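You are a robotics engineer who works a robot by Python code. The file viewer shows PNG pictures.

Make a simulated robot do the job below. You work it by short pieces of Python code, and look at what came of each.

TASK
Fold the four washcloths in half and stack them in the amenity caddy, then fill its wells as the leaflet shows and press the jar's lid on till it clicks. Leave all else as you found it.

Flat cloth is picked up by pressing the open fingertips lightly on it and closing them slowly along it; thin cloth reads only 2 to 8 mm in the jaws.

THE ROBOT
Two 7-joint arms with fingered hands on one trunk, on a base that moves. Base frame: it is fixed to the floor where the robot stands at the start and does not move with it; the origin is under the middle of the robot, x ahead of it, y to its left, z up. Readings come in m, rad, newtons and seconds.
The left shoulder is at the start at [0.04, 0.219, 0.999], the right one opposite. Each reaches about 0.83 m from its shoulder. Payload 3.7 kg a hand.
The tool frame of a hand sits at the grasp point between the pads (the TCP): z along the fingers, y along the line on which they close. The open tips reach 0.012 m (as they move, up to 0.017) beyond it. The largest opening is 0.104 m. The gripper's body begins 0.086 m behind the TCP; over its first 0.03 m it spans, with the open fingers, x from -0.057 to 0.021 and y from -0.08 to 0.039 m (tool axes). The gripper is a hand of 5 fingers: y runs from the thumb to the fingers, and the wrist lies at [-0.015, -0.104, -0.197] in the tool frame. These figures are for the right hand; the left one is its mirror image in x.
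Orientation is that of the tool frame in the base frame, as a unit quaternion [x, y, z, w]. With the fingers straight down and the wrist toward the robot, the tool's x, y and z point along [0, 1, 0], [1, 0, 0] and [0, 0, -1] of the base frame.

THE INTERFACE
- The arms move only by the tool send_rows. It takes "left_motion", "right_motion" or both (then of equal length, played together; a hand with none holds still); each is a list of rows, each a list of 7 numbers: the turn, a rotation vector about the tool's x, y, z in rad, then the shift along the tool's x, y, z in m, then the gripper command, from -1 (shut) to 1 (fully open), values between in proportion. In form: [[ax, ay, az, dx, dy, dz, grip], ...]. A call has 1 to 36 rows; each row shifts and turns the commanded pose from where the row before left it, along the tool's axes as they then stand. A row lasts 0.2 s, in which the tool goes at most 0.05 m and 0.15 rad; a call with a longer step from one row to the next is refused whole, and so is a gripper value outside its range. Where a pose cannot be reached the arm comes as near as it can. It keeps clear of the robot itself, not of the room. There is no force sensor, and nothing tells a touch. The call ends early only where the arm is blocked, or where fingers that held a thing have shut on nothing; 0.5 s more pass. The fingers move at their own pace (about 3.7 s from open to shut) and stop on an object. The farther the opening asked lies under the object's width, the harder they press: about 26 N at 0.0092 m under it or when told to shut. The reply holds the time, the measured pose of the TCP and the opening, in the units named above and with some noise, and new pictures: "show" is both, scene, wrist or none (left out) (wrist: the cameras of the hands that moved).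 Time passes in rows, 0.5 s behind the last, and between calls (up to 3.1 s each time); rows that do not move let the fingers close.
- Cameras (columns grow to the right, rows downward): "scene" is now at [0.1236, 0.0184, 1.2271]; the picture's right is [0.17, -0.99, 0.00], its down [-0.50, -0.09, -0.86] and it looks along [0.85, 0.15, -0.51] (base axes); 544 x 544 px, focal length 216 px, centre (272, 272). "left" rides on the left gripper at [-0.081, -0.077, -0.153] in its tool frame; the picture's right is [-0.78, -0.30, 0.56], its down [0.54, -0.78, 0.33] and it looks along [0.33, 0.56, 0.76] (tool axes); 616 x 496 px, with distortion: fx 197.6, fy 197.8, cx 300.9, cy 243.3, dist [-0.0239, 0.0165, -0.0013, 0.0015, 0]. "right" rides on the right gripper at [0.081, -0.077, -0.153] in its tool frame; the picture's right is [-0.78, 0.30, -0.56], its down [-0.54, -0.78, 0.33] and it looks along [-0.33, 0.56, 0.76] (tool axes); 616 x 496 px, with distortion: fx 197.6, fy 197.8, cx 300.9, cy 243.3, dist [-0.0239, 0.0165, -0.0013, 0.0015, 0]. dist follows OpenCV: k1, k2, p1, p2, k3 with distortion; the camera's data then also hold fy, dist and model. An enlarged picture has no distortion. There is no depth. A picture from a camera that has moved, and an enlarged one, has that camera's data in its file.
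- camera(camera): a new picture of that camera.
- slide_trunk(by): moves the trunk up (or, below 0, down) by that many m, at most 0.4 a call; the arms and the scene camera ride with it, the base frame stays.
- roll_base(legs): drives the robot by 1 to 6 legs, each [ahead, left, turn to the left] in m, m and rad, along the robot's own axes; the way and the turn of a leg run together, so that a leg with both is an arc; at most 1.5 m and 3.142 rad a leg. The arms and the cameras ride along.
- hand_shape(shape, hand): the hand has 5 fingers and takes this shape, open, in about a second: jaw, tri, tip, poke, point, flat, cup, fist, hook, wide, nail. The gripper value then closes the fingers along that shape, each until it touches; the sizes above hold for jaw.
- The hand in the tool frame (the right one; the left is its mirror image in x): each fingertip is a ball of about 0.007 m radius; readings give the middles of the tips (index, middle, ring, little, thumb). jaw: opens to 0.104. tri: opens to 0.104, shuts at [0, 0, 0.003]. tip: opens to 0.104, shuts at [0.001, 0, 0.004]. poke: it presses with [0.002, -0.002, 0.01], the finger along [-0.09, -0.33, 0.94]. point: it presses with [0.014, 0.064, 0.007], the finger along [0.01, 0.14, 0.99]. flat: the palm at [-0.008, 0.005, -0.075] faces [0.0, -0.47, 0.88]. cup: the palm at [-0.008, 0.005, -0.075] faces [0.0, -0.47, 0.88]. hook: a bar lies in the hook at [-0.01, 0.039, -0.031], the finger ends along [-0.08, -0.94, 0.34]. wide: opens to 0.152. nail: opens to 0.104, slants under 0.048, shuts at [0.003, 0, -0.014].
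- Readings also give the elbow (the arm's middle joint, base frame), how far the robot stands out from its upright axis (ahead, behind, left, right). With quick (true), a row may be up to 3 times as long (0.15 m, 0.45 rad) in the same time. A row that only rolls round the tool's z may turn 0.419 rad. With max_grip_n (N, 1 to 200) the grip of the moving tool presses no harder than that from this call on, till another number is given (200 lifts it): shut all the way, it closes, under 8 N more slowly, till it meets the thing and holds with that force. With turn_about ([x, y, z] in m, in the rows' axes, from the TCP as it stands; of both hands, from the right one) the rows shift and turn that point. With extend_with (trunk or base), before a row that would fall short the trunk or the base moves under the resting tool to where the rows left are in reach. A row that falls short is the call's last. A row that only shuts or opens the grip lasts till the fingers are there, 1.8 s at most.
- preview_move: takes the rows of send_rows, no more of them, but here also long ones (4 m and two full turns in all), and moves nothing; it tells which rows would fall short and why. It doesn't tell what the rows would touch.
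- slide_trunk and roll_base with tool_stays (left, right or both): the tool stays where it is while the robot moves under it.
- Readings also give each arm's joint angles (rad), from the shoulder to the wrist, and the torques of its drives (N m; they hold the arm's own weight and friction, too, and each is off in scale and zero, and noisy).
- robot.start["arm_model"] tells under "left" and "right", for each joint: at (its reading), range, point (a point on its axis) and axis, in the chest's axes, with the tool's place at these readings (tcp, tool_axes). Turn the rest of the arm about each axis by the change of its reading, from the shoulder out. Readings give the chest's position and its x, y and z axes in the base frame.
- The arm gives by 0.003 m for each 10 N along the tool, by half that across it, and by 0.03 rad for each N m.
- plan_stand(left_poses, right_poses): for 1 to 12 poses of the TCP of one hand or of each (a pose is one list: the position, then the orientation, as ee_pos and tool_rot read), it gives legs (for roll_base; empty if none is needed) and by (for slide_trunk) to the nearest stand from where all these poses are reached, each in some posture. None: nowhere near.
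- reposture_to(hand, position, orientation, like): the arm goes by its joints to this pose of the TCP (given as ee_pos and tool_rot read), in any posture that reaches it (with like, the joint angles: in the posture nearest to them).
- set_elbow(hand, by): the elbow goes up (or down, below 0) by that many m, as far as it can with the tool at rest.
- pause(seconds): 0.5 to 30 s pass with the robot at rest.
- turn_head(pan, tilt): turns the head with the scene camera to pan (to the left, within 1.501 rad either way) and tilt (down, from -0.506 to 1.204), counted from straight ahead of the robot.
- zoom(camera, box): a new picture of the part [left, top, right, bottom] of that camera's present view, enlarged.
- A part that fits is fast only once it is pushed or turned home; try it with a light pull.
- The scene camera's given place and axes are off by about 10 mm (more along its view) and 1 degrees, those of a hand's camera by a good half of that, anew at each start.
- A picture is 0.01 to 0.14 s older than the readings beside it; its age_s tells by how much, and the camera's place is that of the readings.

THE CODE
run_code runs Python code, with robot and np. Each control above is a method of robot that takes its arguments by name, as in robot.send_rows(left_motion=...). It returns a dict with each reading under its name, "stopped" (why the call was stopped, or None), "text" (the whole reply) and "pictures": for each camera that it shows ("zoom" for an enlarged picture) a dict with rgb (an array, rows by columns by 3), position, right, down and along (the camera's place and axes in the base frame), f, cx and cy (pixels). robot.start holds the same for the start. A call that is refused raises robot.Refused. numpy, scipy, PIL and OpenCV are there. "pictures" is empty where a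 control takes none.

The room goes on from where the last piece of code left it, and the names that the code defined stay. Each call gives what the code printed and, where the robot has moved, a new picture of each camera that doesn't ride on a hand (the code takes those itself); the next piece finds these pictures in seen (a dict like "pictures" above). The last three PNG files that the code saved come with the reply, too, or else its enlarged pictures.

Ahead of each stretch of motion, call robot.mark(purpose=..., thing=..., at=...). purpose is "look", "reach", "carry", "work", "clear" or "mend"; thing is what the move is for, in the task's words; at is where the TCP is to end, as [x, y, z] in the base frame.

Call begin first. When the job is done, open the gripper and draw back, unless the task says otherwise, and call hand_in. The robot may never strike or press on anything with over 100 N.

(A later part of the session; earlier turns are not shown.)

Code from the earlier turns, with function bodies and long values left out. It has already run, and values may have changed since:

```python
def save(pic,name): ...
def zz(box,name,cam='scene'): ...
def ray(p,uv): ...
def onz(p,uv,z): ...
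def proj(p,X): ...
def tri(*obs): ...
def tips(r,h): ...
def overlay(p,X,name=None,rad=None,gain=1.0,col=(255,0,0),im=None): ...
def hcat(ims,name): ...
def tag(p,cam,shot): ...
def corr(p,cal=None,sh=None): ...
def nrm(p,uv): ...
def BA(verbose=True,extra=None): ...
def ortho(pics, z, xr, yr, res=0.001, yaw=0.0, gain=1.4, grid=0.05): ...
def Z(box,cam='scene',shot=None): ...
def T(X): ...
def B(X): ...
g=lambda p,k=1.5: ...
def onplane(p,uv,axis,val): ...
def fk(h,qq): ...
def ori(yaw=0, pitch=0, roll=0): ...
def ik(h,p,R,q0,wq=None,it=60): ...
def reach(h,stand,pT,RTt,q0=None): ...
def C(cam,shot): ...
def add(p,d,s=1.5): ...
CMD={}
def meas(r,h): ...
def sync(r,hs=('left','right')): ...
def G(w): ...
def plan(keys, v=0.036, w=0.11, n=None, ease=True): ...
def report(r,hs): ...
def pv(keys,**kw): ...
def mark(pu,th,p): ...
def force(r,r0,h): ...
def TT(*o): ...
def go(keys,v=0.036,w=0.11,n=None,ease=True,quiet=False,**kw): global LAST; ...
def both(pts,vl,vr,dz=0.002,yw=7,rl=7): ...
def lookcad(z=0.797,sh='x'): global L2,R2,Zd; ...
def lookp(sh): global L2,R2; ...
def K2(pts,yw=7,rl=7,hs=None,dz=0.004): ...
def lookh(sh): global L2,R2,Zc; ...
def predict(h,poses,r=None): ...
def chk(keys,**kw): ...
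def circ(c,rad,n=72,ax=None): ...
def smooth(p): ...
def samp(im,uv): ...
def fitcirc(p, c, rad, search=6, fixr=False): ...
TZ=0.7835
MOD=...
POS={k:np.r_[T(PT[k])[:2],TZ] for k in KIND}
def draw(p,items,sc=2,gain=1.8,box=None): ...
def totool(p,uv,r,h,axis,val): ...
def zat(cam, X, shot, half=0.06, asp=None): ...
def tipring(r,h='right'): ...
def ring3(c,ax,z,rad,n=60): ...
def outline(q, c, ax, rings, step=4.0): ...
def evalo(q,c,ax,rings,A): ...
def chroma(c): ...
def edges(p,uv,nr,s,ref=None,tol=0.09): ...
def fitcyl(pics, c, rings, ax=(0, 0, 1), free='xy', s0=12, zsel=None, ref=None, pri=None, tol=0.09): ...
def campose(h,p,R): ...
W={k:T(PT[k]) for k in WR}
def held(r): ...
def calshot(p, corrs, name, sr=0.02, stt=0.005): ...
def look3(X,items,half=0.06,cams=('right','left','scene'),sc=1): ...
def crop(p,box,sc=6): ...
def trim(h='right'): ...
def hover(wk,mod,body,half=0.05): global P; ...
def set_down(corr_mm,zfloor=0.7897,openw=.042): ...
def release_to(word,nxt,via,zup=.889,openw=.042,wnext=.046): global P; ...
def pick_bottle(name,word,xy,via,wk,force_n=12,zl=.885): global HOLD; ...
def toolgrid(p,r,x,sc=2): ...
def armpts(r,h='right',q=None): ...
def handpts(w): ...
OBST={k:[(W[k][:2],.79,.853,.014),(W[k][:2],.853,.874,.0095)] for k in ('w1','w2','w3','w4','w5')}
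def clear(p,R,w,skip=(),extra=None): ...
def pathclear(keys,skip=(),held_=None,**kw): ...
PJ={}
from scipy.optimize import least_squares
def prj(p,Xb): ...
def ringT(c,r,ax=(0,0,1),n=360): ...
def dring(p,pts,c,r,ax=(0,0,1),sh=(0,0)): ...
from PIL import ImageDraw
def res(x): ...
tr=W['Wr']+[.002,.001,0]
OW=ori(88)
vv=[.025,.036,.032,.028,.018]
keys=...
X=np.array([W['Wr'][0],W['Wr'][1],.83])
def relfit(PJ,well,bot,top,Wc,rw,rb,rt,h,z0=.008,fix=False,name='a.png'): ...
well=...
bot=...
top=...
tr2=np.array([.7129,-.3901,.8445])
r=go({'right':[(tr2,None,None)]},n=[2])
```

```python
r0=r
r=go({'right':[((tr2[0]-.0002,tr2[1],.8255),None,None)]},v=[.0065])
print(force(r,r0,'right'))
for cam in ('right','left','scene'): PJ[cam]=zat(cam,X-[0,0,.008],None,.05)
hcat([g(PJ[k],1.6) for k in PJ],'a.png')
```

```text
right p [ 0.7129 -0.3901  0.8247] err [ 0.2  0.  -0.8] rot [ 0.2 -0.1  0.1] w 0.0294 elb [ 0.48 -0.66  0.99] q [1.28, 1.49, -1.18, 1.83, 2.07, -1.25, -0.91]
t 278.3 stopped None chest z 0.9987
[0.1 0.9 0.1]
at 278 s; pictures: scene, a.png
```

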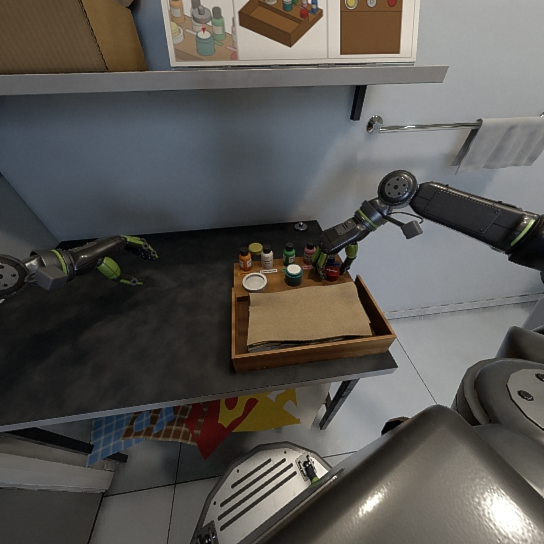

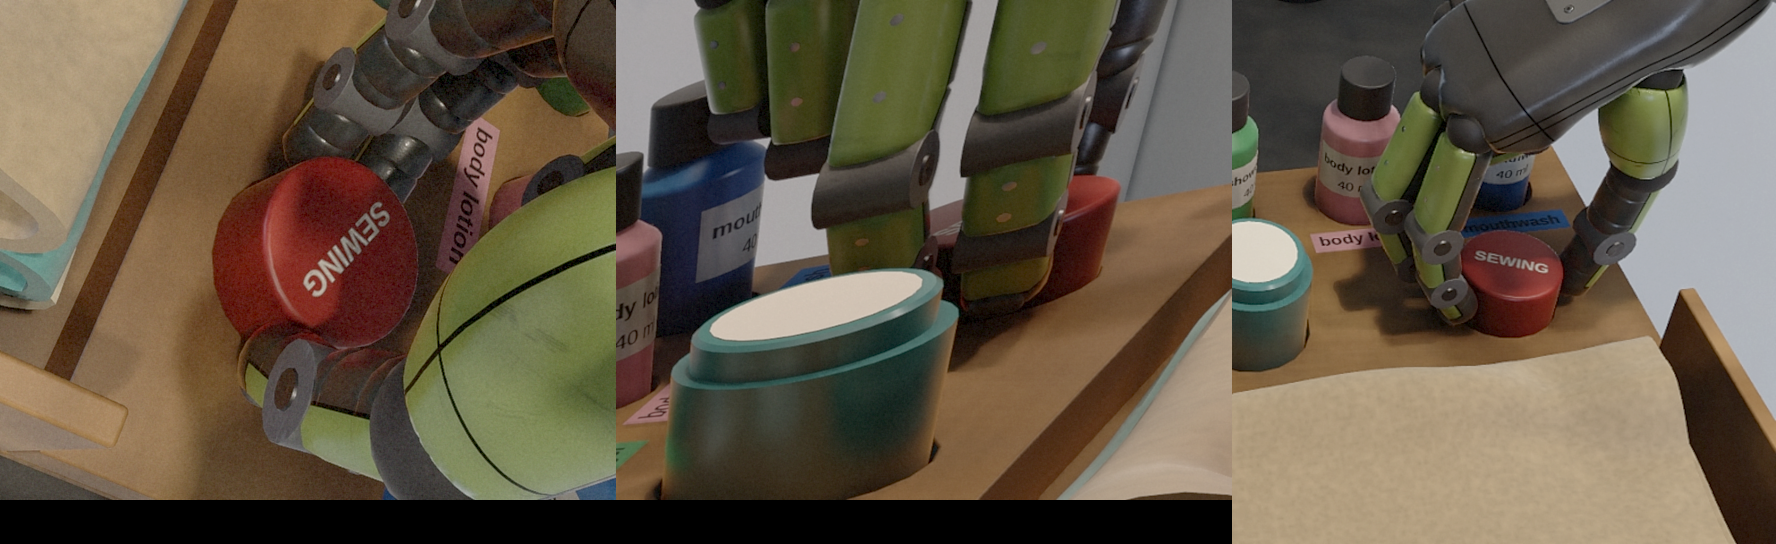

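```python
OBST['red']=[(W['Wr'][:2].copy(),.79,.83,.0195)]
ps=POS['soap'].copy();print(ps,MOD['soap'])
for yaw in (30,45,60,75,90):
    print(yaw,clear(np.array([ps[0],ps[1],.8]),ori(yaw),.056,['soap']),clear(np.array([W['Wd'][0]+.003,W['Wd'][1],.834]),ori(yaw),.05,['soap','dish']))
p0=CMD['right'][0]
OS=ori(55)
keys={'right':[((p0[0],p0[1],.885),None,None),((.745,-.35,.915),ori(80),None),((.83,-.26,.91),ori(62),G(.056)),((ps[0]+.003,ps[1]-.0018,.85),OS,None)]}
vv=[.025,.034,.04,.03]
pv(keys,v=vv); chk(keys,v=vv); pathclear(keys,skip=['soap','red'],v=vv)
```

```text
[ 0.8782 -0.2081  0.7835] [(0, 0.02), (0.0135, 0.02), (0.0165, 0.0175)]
30 (35, 'w2') (-6, 'w1')
45 (42, 'w2') (3, 'w1')
60 (52, 'w2') (12, 'w1')
75 (62, 'w2') (4, 'w1')
90 (67, 'w1') (4, 'w1')
13 rows: every row is in reach
right fingertips at the last pose, as now bent (base frame): [[0.905, 0.021, 0.846], [0.921, 0.015, 0.846], [0.927, -0.015, 0.915], [0.938, -0.021, 0.92], [0.897, -0.024, 0.847]]
right handle 0.953 table 0.197 maxv -0.504 ikerr 0.0000 end elbow [ 0.63 -0.5   0.98] margins [1.43 1.09 1.33 0.69 0.78 0.57 2.12]
clear (12, 'w5') at 0.0 of 13 end (57, 'w2') shelf 0.024
at 278 s; pictures: scene
```

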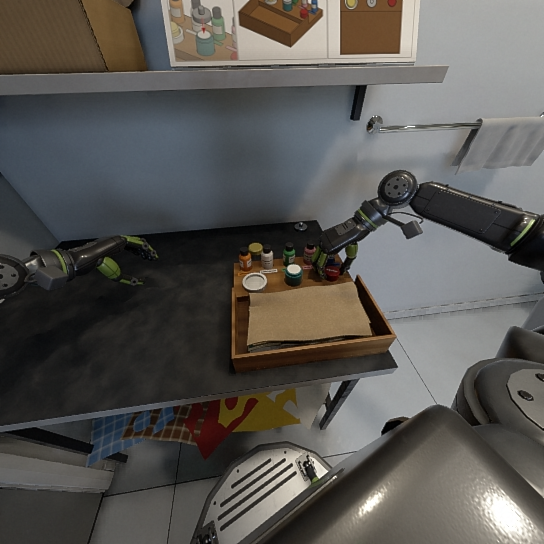

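```python
OS=ori(60)
mark('clear','sewing kit',(p0[0],p0[1],.885))
r=go({'right':[(None,None,G(.047))]},n=[1])
mark('reach','soap',(ps[0],ps[1],.8005))
keys={'right':[((p0[0],p0[1],.89),None,None),((.745,-.35,.917),ori(80),None),((.83,-.26,.91),ori(65),G(.056)),((ps[0]+.003,ps[1]-.001,.845),OS,None)]}
r=go(keys,v=vv)
P=look3(np.array([ps[0],ps[1],.795]),[(MOD['soap'],ps)],half=.05)
```

```text
right p [ 0.7129 -0.39    0.8245] err [ 0.2  0.1 -1. ] rot [ 0.2 -0.1  0.1] w 0.0469 elb [ 0.48 -0.66  0.99] q [1.28, 1.49, -1.18, 1.83, 2.07, -1.25, -0.91]
t 279.6 stopped None chest z 0.9987
right p [ 0.8811 -0.2083  0.844 ] err [-0.1  0.8 -1. ] rot [-0.3 -0.1  0.3] w 0.0541 elb [ 0.63 -0.5   0.98] q [1.49, 0.79, -1.27, 1.29, 1.59, -1.16, -0.25]
t 282.7 stopped None chest z 0.9977
at 283 s; pictures: scene, a.png
```

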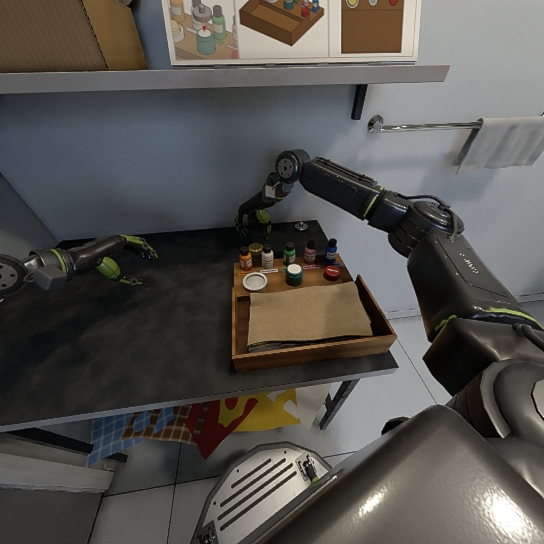

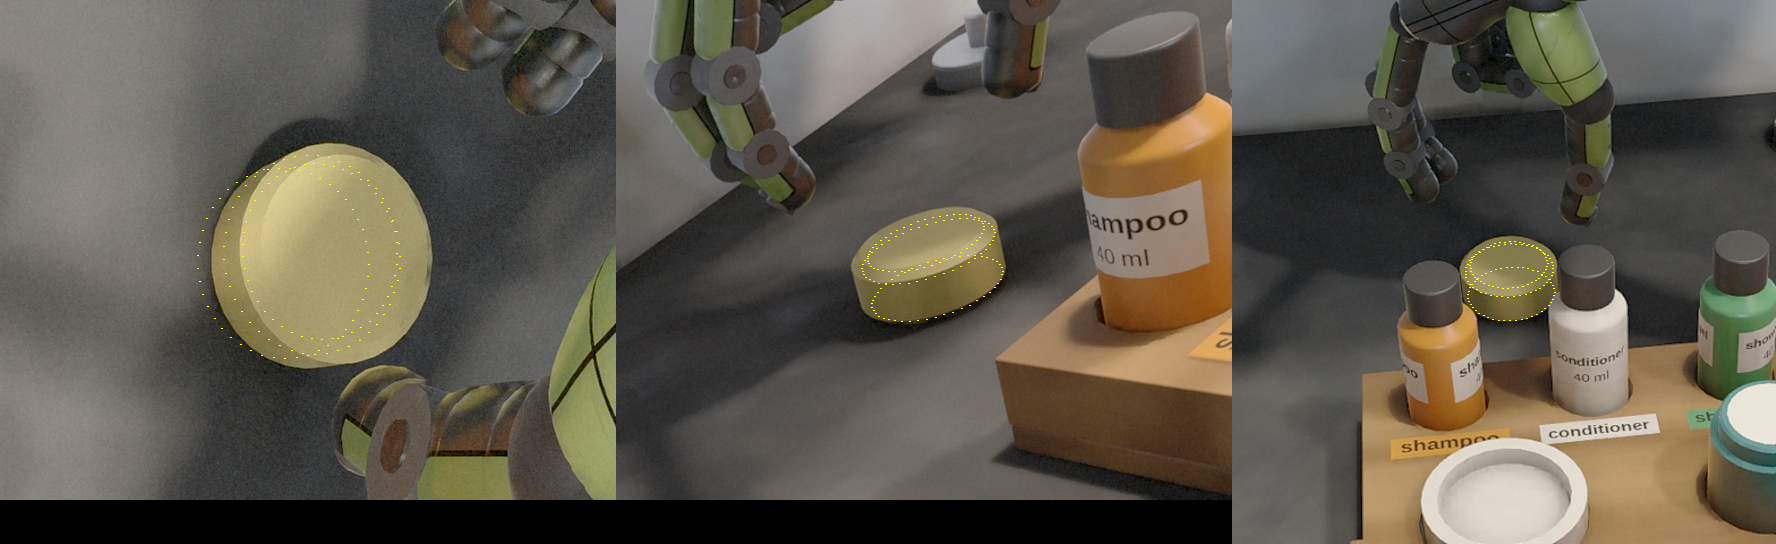

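```python
pc=P['right']
topr=np.array([(330,143),(285,154),(252,190),(240,240),(250,300),(285,348),(335,365),(385,350),(420,310),(432,255),(420,200),(385,160)],float)
botr=np.array([(212,255),(220,207),(245,175),(222,310),(255,352),(300,368)],float)
def res(x): 
    c=np.array([x[0],x[1],TZ]);return np.r_[dring(pc,topr,c+[0,0,x[3]],x[2]),dring(pc,botr,c,x[2])]
s=least_squares(res,[ps[0]+.004,ps[1],.022,.0135],x_scale=1e-3,loss='soft_l1')
print(s.x,np.round(res(s.x),1))
Xd=np.array([W['Wd'][0],W['Wd'][1],.82])
PD={c:zat(c,Xd,None,.04) for c in ('left','scene')}
hcat([g(PD[k],1.3) for k in PD],'a.png')
```

```text
[ 0.8812 -0.2084  0.0231  0.0145] [-1.6  0.4 -0.1 -2.2 -0.9  2.4  1.4 -0.6 -0.8 -0.4  1.3  0.1 -1.9  2.   2.1 -0.5  0.9 -0.2]
at 283 s; pictures: a.png
```

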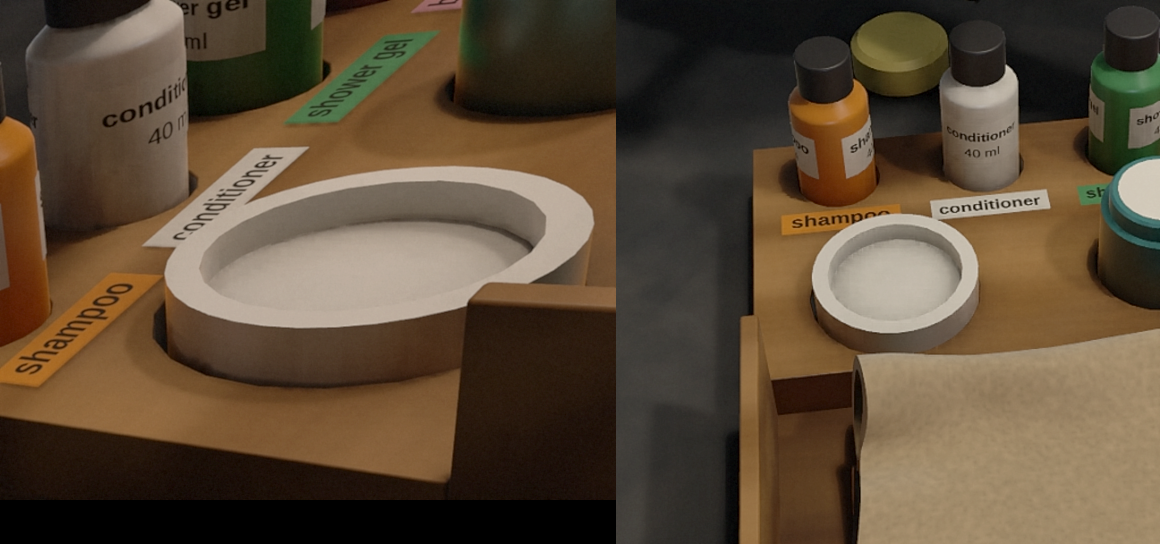

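```python
ps=np.array([.8812,-.2084,TZ]);MOD['soap']=[(0,.022),(.014,.022),(.017,.0195)]
r=go({'right':[((ps[0],ps[1],.8015),None,G(.058))]},v=[.015])
r=go({'right':[(None,None,-1)]},n=[1],max_grip_n=11)
P=look3(np.array([ps[0],ps[1],.795]),[],half=.05)
```

```text
right p [ 0.8812 -0.2082  0.801 ] err [ 0.   0.2 -0.5] rot [-0.2 -0.3  0.3] w 0.0571 elb [ 0.63 -0.5   0.97] q [1.41, 0.8, -1.3, 1.3, 1.57, -1.06, -0.26]
t 283.8 stopped None chest z 0.9987
right p [ 0.881  -0.2079  0.801 ] err [-0.2  0.5 -0.5] rot [-0.2 -0.3  0.3] w 0.036 elb [ 0.63 -0.5   0.97] q [1.41, 0.8, -1.3, 1.3, 1.57, -1.06, -0.26]
t 285.3 stopped None chest z 0.9987
at 285 s; pictures: scene, a.png
```

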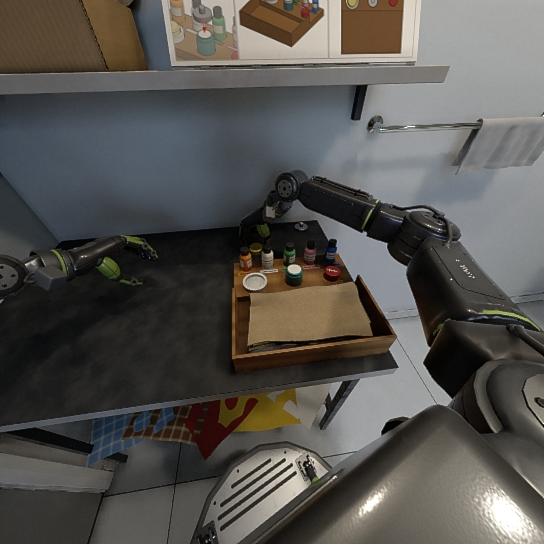

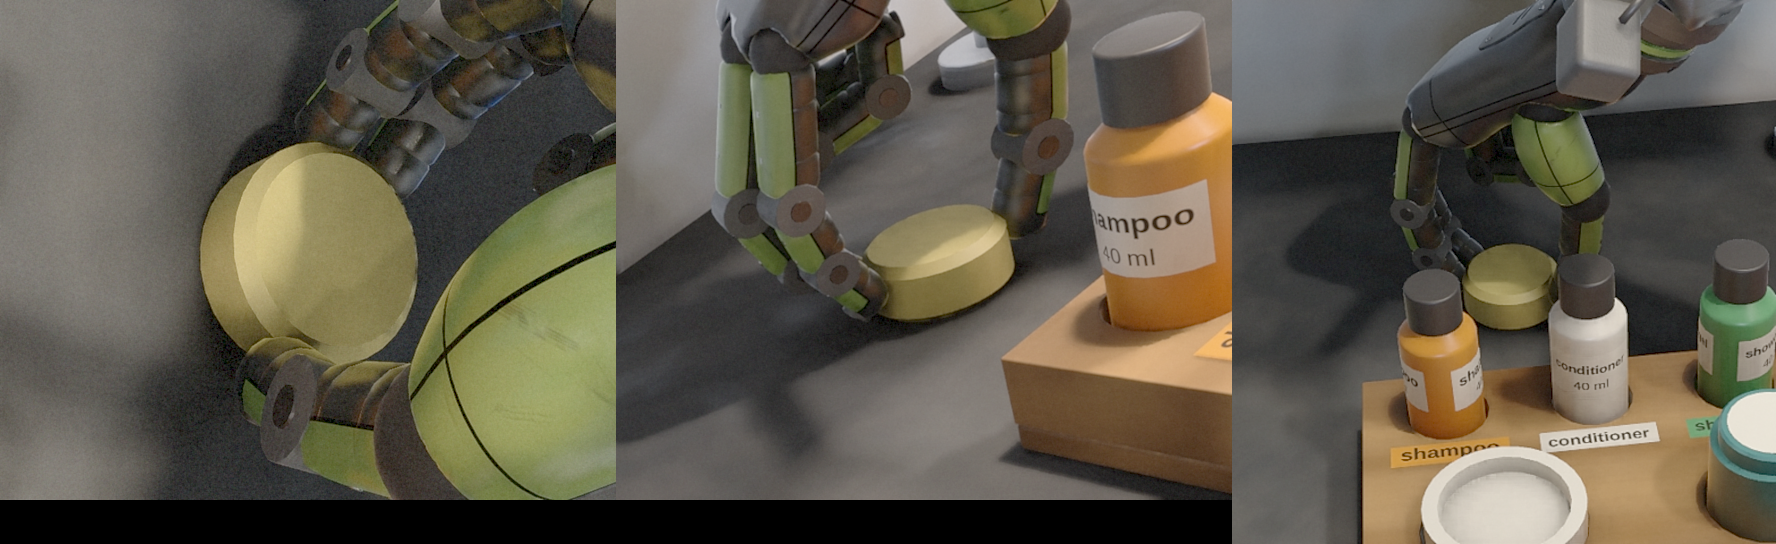

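```python
HOLD=np.array([0,0,TZ-.801])
td=W['Wd']+[.003,-.0005,0]
keys={'right':[((.872,-.207,.87),None,None),((.825,-.205,.912),None,None),((.745,-.20,.914),None,None),((td[0],td[1],.888),None,None),((td[0],td[1],.8445),None,None)]}
vv=[.028,.034,.036,.025,.016]
pv(keys,v=vv); chk(keys,v=vv); pathclear(keys,skip=['soap','dish'],held_=(HOLD[2],.022,.017),v=vv)
```

```text
13 rows: every row is in reach
right fingertips at the last pose, as now bent (base frame): [[0.739, 0.0, 0.84], [0.755, -0.005, 0.84], [0.762, -0.039, 0.904], [0.772, -0.043, 0.91], [0.732, -0.052, 0.841]]
right handle 0.953 table 0.189 maxv -0.505 ikerr 0.0000 end elbow [ 0.59 -0.57  0.99] margins [1.35 1.2  1.24 0.47 1.26 0.74 2.67]
clear (14, 'w1') at 12.5 of 13 end (14, 'w1') shelf 0.024
at 285 s; pictures: scene
```

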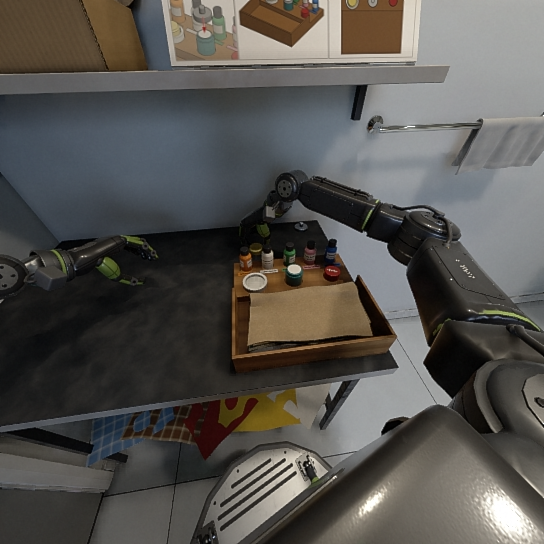

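```python
mark('carry','soap',(td[0],td[1],.835))
r=go(keys,v=vv)
Xd=np.array([W['Wd'][0],W['Wd'][1],.826])
for cam in ('right','left','scene'): PJ[cam]=zat(cam,Xd,None,.04)
hcat([g(PJ[k],1.3) for k in PJ],'a.png')
```

```text
right p [ 0.7141 -0.1945  0.8434] err [-0.4  0.5 -1.1] rot [-0.2  0.1  0.2] w 0.035 elb [ 0.59 -0.57  0.99] q [1.48, 1.04, -1.31, 2.04, 1.41, -1.14, 0.33]
t 288.3 stopped None chest z 0.9989
at 288 s; pictures: scene, a.png
```

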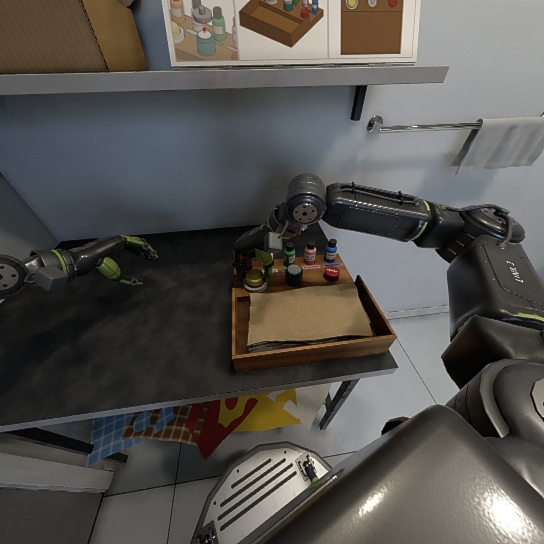

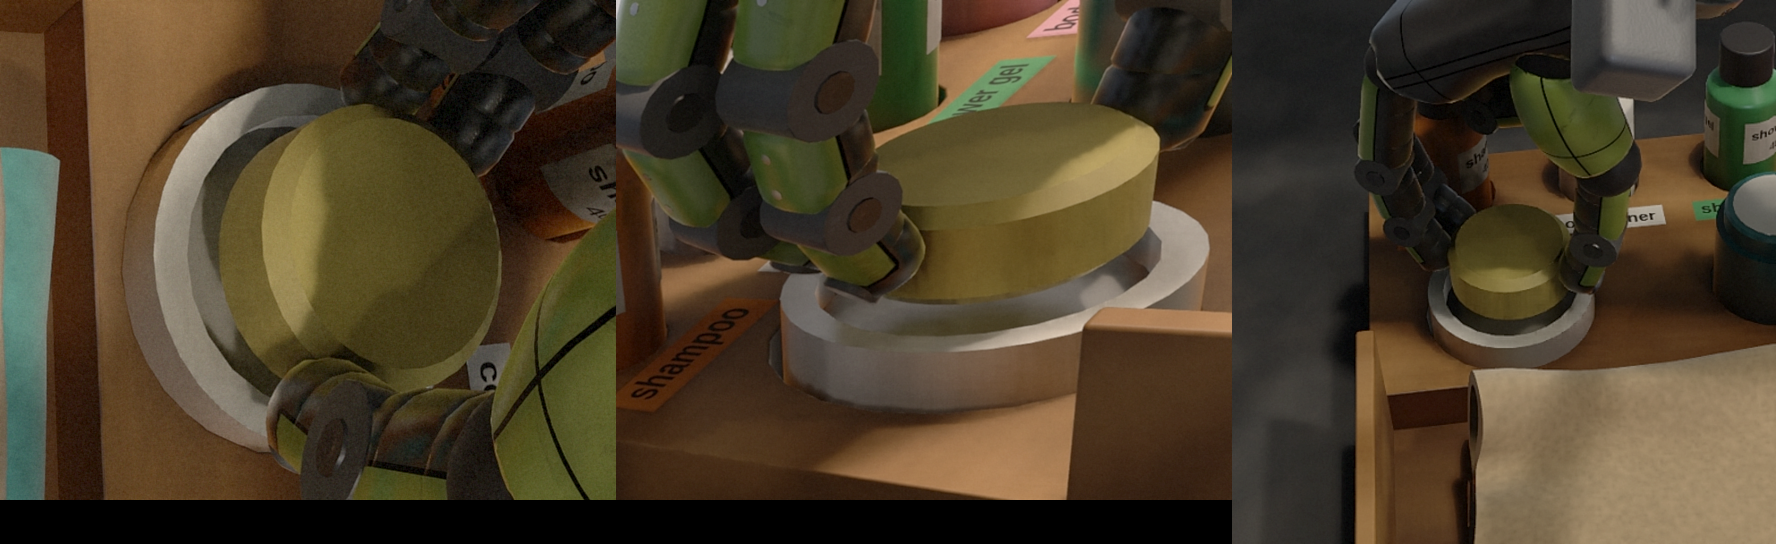

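```python
well={'right':[(188,250),(195,190),(215,153),(245,130),(285,115),(197,310),(222,355),(262,392)],
'left':[(202,300),(234,327),(324,337),(424,322),(514,288),(545,250)],
'scene':[(214,293),(233,322),(278,335),(323,322),(342,300)]}
bot={'right':[(220,255),(228,200),(255,155),(290,131),(228,310),(250,355),(275,380)],
'left':[(314,301),(374,299),(444,284),(504,255),(534,225)],
'scene':[(219,285),(238,309),(278,319),(318,309),(333,290)]}
top={'right':[(262,240),(272,175),(300,130),(345,105),(270,295),(300,345),(410,390),(470,350),(498,290)],
'left':[(314,231),(384,227),(464,203),(524,171),(543,145)],
'scene':[(217,255),(238,282),(278,292),(318,279),(336,245)]}
x=relfit(PJ,well,bot,top,np.array([W['Wd'][0],W['Wd'][1],.82]),.024,.022,.022,.012,z0=.006)
```

```text
off mm [ 1.1 -1.6  5.6] tilt [-0.024  0.012] rb rt h rw [0.0231 0.0226 0.0141 0.0248] sh [ 16.6  -0.1  19.   18.5  46.  -16.6] rms 1.95
at 288 s; pictures: a.png
```

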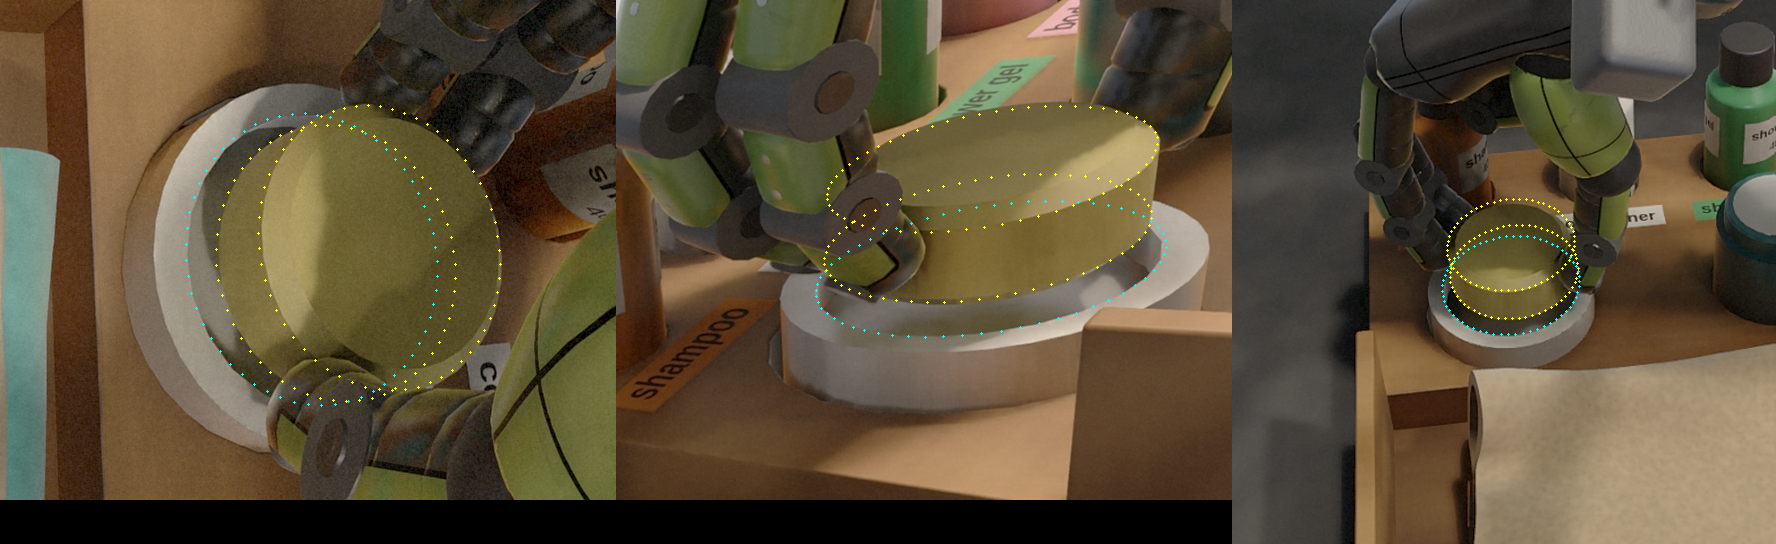

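```python
r0=r;c=CMD['right'][0].copy()
r=go({'right':[(c+[-.001,.0013,-.003],None,None),(c+[-.001,.0013,-.0075],None,None)]},n=[1,1])
print(force(r,r0,'right'))
for cam in ('right','left','scene'): PJ[cam]=zat(cam,Xd,None,.04)
hcat([g(PJ[k],1.3) for k in PJ],'a.png')
```

```text
right p [ 0.7133 -0.1932  0.8363] err [-0.2  0.5 -0.7] rot [-0.2  0.1  0.2] w 0.035 elb [ 0.59 -0.57  0.99] q [1.47, 1.03, -1.32, 2.05, 1.39, -1.13, 0.34]
t 289.1 stopped None chest z 0.9989
[ 0.  -1.7  0.9]
at 289 s; pictures: scene, a.png
```

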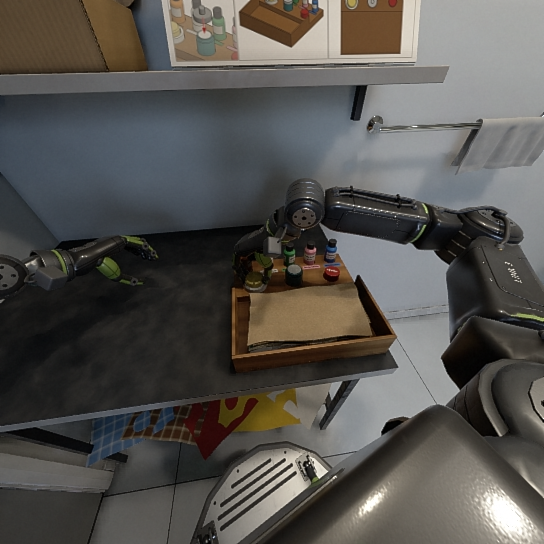

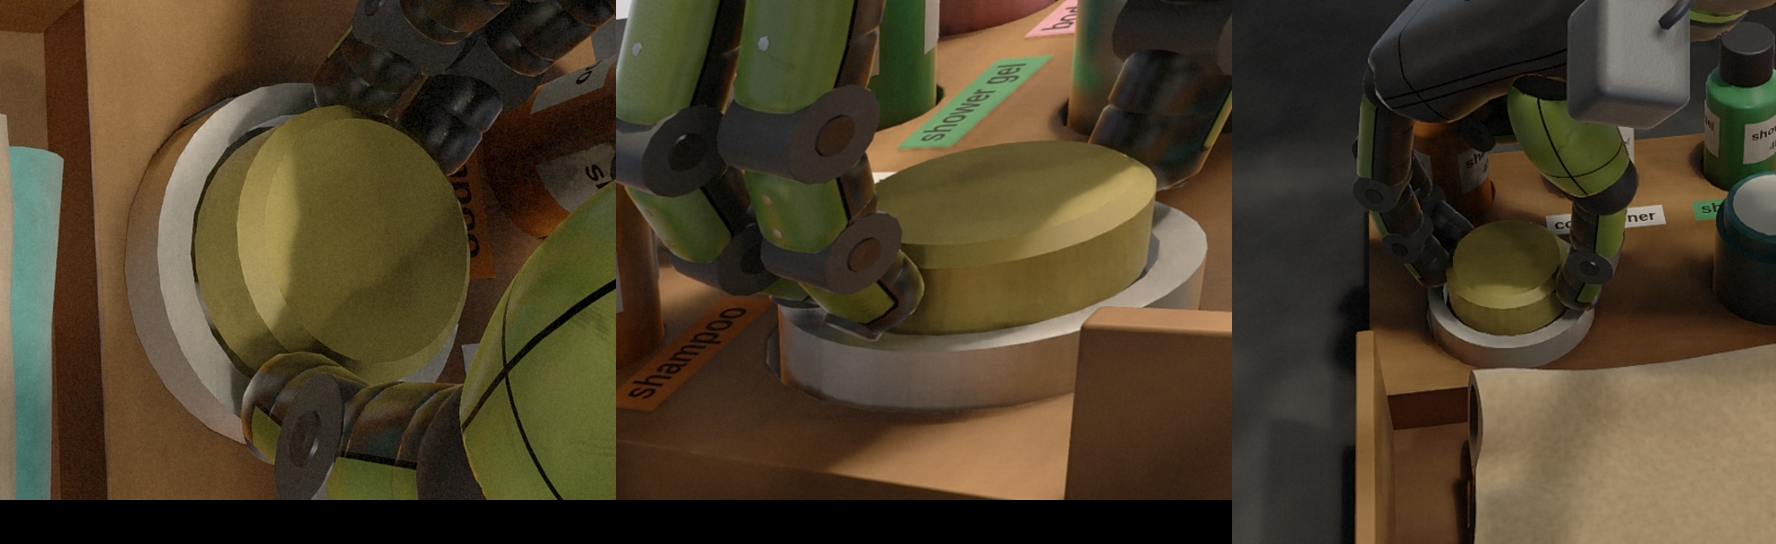

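```python
OBST['soap']=[(W['Wd'][:2].copy(),.81,.829,.023)]
pl=POS['knob'].copy();print(pl,MOD['lid'])
p0=CMD['right'][0].copy()
for yaw in (-15,0,15,30,40,50,60):
    print('yaw',yaw,clear(np.array([pl[0]+.002,pl[1],.805]),ori(yaw),.028,['lid']),clear(np.array([W['Wj'][0]+.002,W['Wj'][1],.858]),ori(yaw),.028,['lid','jar']))
    keys={'right':[((p0[0],p0[1],.895),None,None),((.76,-.23,.917),None,None),((.88,-.31,.905),ori((60+yaw)/2),G(.03)),((pl[0]+.002,pl[1],.85),ori(yaw),None),((pl[0]+.002,pl[1],.805),ori(yaw),None)]}
    chk(keys,v=[.025,.034,.04,.03,.02])
```

```text
[ 0.9881 -0.377   0.7835] [(0, 0.0205), (0.01, 0.0205), (0.01, 0.0055), (0.022, 0.0055)]
yaw -15 (6, 'back') (5, 'w3')
right handle 0.952 table 0.201 maxv -0.503 ikerr 0.0000 end elbow [ 0.63 -0.51  0.99] margins [1.34 1.2  1.14 0.48 1.25 0.69 2.09]
yaw 0 (3, 'back') (7, 'w3')
right handle 0.964 table 0.199 maxv -0.517 ikerr 0.0000 end elbow [ 0.62 -0.52  0.98] margins [1.36 1.25 1.18 0.48 1.25 0.73 2.41]
yaw 15 (3, 'back') (5, 'w3')
right handle 0.967 table 0.195 maxv -0.521 ikerr 0.0000 end elbow [ 0.62 -0.52  0.98] margins [1.37 1.26 1.23 0.48 1.25 0.73 2.67]
yaw 30 (5, 'back') (10, 'w3')
right handle 0.960 table 0.193 maxv -0.512 ikerr 0.0000 end elbow [ 0.62 -0.52  0.98] margins [1.37 1.23 1.26 0.48 1.24 0.73 2.67]
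yaw 40 (1, 'back') (15, 'w3')
right handle 0.946 table 0.194 maxv -0.496 ikerr 0.0000 end elbow [ 0.63 -0.5   0.98] margins [1.37 1.17 1.26 0.48 1.23 0.72 2.46]
yaw 50 (-1, 'back') (20, 'w3')
right handle 0.916 table 0.201 maxv -0.463 ikerr 0.0000 end elbow [ 0.64 -0.47  0.99] margins [1.37 1.06 1.26 0.35 1.14 0.72 2.13]
yaw 60 (-2, 'back') (21, 'w3')
right handle 0.870 table 0.206 maxv -0.413 ikerr 0.0151 end elbow [ 0.65 -0.42  1.  ] margins [1.29 0.9  1.26 0.03 1.09 0.59 1.77]
at 289 s; pictures: none, as the robot has not moved
```

```python
OL=ori(28)
keys={'right':[((p0[0],p0[1],.895),None,None),((.76,-.23,.917),None,None),((.88,-.31,.905),ori(42),G(.03)),((pl[0]-.008,pl[1],.84),OL,None)]}
vv=[.025,.034,.04,.032]
mark('clear','soap',(p0[0],p0[1],.895))
r=go({'right':[(None,None,G(.049))]},n=[1])
pathclear(keys,skip=['soap','dish','lid'],v=vv)
for cam in ('right','left','scene'): PJ[cam]=zat(cam,Xd,None,.04)
hcat([g(PJ[k],1.3) for k in PJ],'a.png')
```

```text
right p [ 0.7132 -0.1931  0.8365] err [-0.3  0.6 -0.5] rot [-0.3 -0.   0.2] w 0.0482 elb [ 0.59 -0.57  0.99] q [1.47, 1.03, -1.32, 2.05, 1.39, -1.13, 0.34]
t 290.4 stopped None chest z 0.999
clear (15, 'back') at 13.5 of 14 end (15, 'back') shelf 0.024
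at 290 s; pictures: scene, a.png
```

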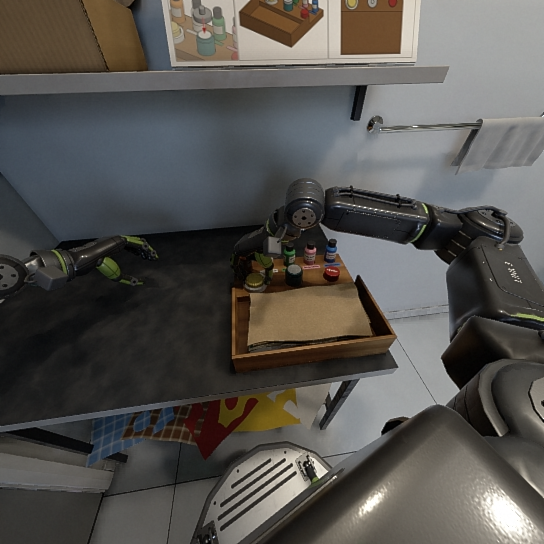

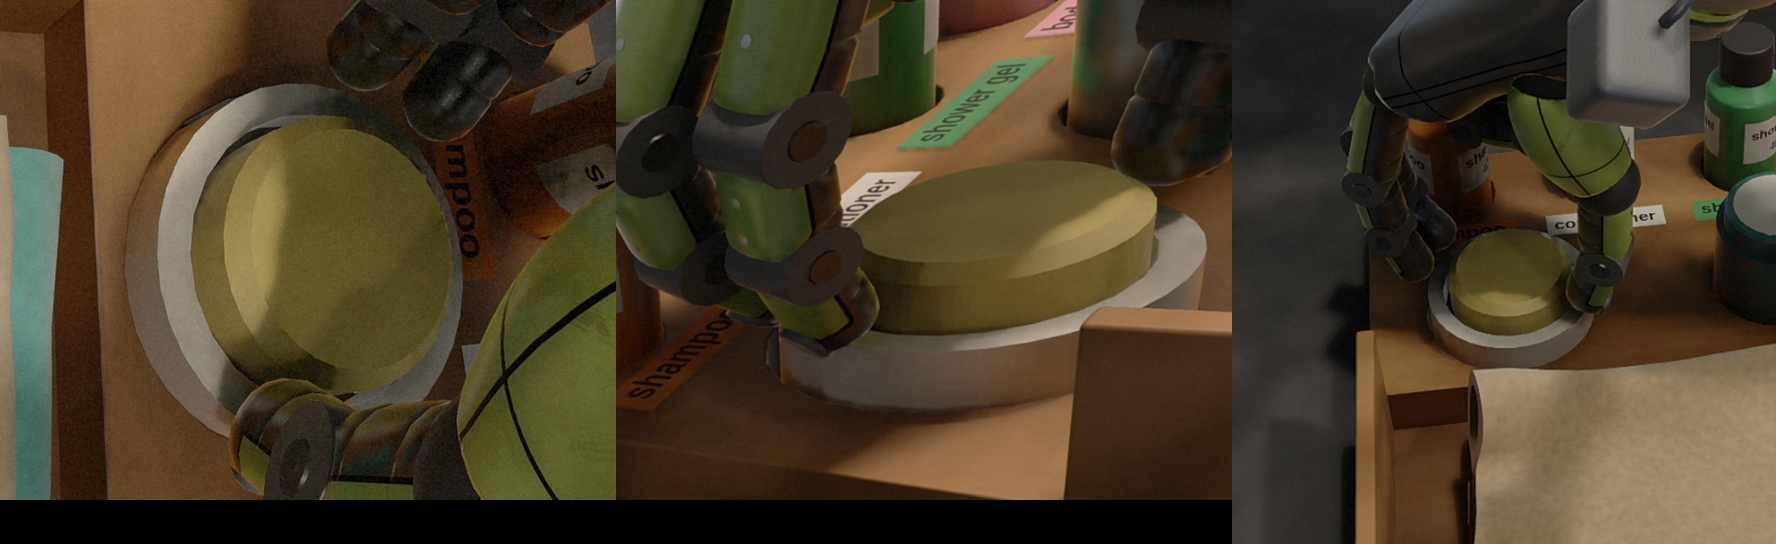

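```python
mark('reach',"jar's lid",(pl[0],pl[1],.806))
r=go(keys,v=vv)
Xl=np.array([pl[0],pl[1],.795])
PL={'right':zat('right',Xl,None,.035),'left':zat('left',Xl,'LF',.035),'scene':zat('scene',Xl,'SF',.035)}
hcat([g(PL[k],1.3) for k in PL],'a.png')
PW={'right':zat('right',Xl+[.04,0,.03],None,.12),'left':zat('left',Xl+[.03,0,.08],'LF',.12)}
hcat([g(PW[k],1.3) for k in PW],'b.png')
```

```text
right p [ 0.9797 -0.3768  0.8395] err [-0.4  0.3 -0.5] rot [ 0.2 -0.1 -0.1] w 0.0297 elb [ 0.62 -0.53  0.99] q [1.51, 0.89, -1.27, 0.95, 1.46, -1.1, -0.11]
t 293.8 stopped None chest z 0.9977
at 294 s; pictures: scene, a.png, b.png
```

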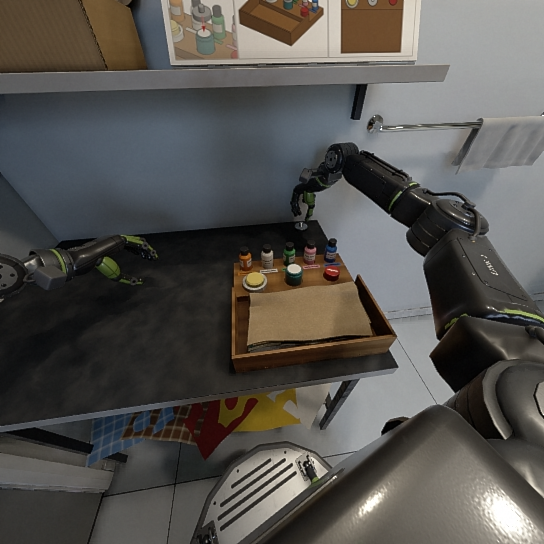

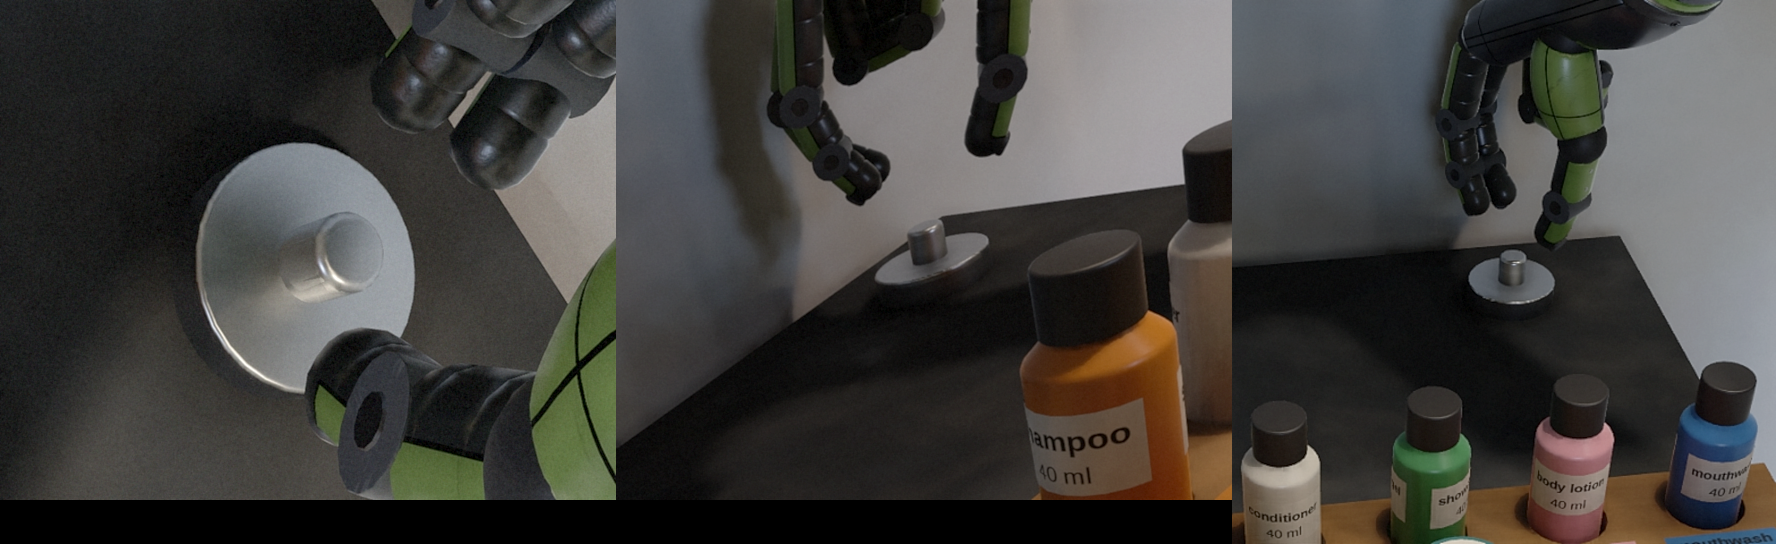

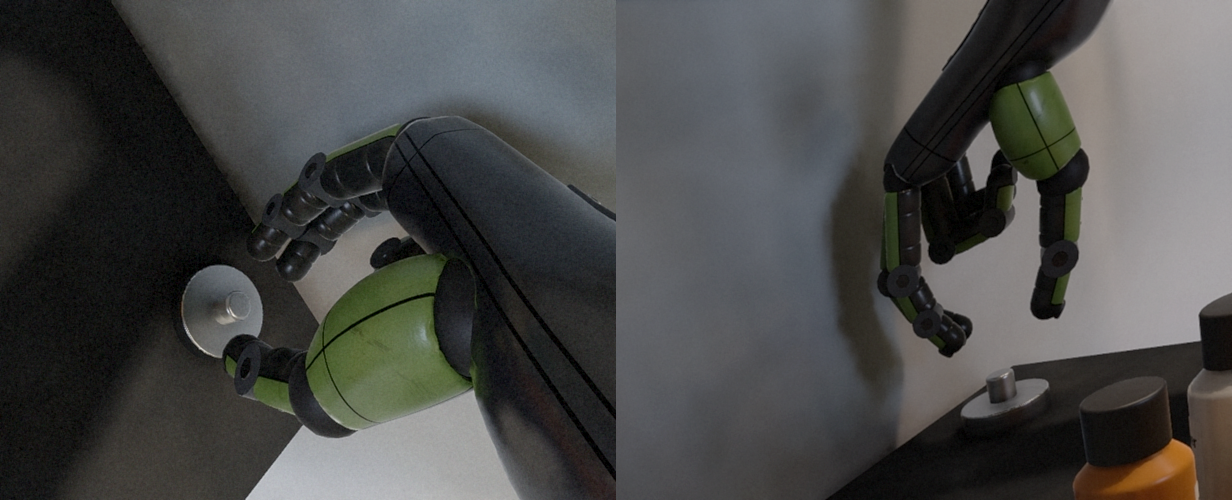

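```python
pc=PL['right']
def rayT(p,uv,z):
    d=np.array(p['along'])+np.array(p['right'])*(uv[0]-p['cx'])/p['f']+np.array(p['down'])*(uv[1]-p['cy'])/p['f']
    o=np.array(p['position']);return T(o+d*(z-o[2])/d[2])
for uv in ((110,0),(200,140),(295,287)): print('wall',rayT(PW['right'],uv,TZ))
topr=np.array([(295,143),(250,153),(215,188),(197,250),(203,315),(235,365),(280,390),(405,325),(415,265),(400,205),(350,157)],float)
kt=np.array([(345,212),(315,245),(325,280),(355,292),(383,258),(372,224)],float)
kb=np.array([(281,262),(290,292),(310,303),(295,228)],float)
def res(x,h=.0095):
    c=np.array([x[0],x[1],TZ+h]);return np.r_[dring(pc,topr,c,x[2]),dring(pc,kb,c,x[3]),dring(pc,kt,c+[0,0,x[4]],x[3])]
s=least_squares(res,[pl[0],pl[1],.021,.007,.013],x_scale=1e-3,loss='soft_l1')
print(s.x,np.round(res(s.x),1))
hcat([g(pc,3.5),g(zat('left',Xl,'LF',.02),2.5)],'a.png')
```

```text
wall [ 1.0417 -0.198   0.7835]
wall [ 1.0403 -0.2938  0.7835]
wall [ 1.039  -0.3964  0.7835]
[ 0.9861 -0.378   0.0232  0.007   0.0138] [-1.1  1.4  0.1 -2.2  1.8  2.4 -0.6 -2.6 -0.4  2.8 -0.4 -3.8 -0.9 -0.1  1.6 -0.5 -0.6  1.3  0.5  0.1  0.5]
at 294 s; pictures: a.png
```

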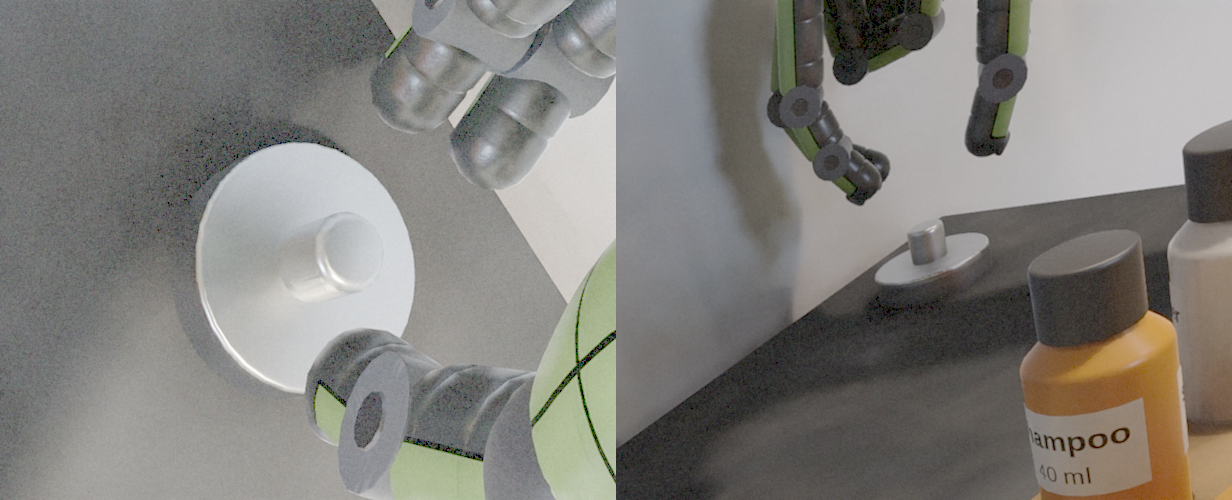

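```python
gl=np.array([.9848,-.3770,.8105])
r0=r
r=go({'right':[((gl[0],gl[1],.825),None,G(.026)),(gl,None,None)]},n=[1,2])
print(force(r,r0,'right'))
PL={'right':zat('right',Xl,None,.035),'left':zat('left',Xl,'LF',.035),'scene':zat('scene',Xl,'SF',.035)}
hcat([g(PL[k],2) for k in PL],'a.png')
```

```text
right p [ 0.9855 -0.3769  0.8099] err [ 0.7  0.1 -0.6] rot [ 0.2 -0.1 -0.1] w 0.0254 elb [ 0.62 -0.53  0.98] q [1.45, 0.87, -1.26, 0.91, 1.46, -1.04, -0.14]
t 294.9 stopped None chest z 0.9977
[ 1.5  0.7 -1.2]
at 295 s; pictures: scene, a.png
```

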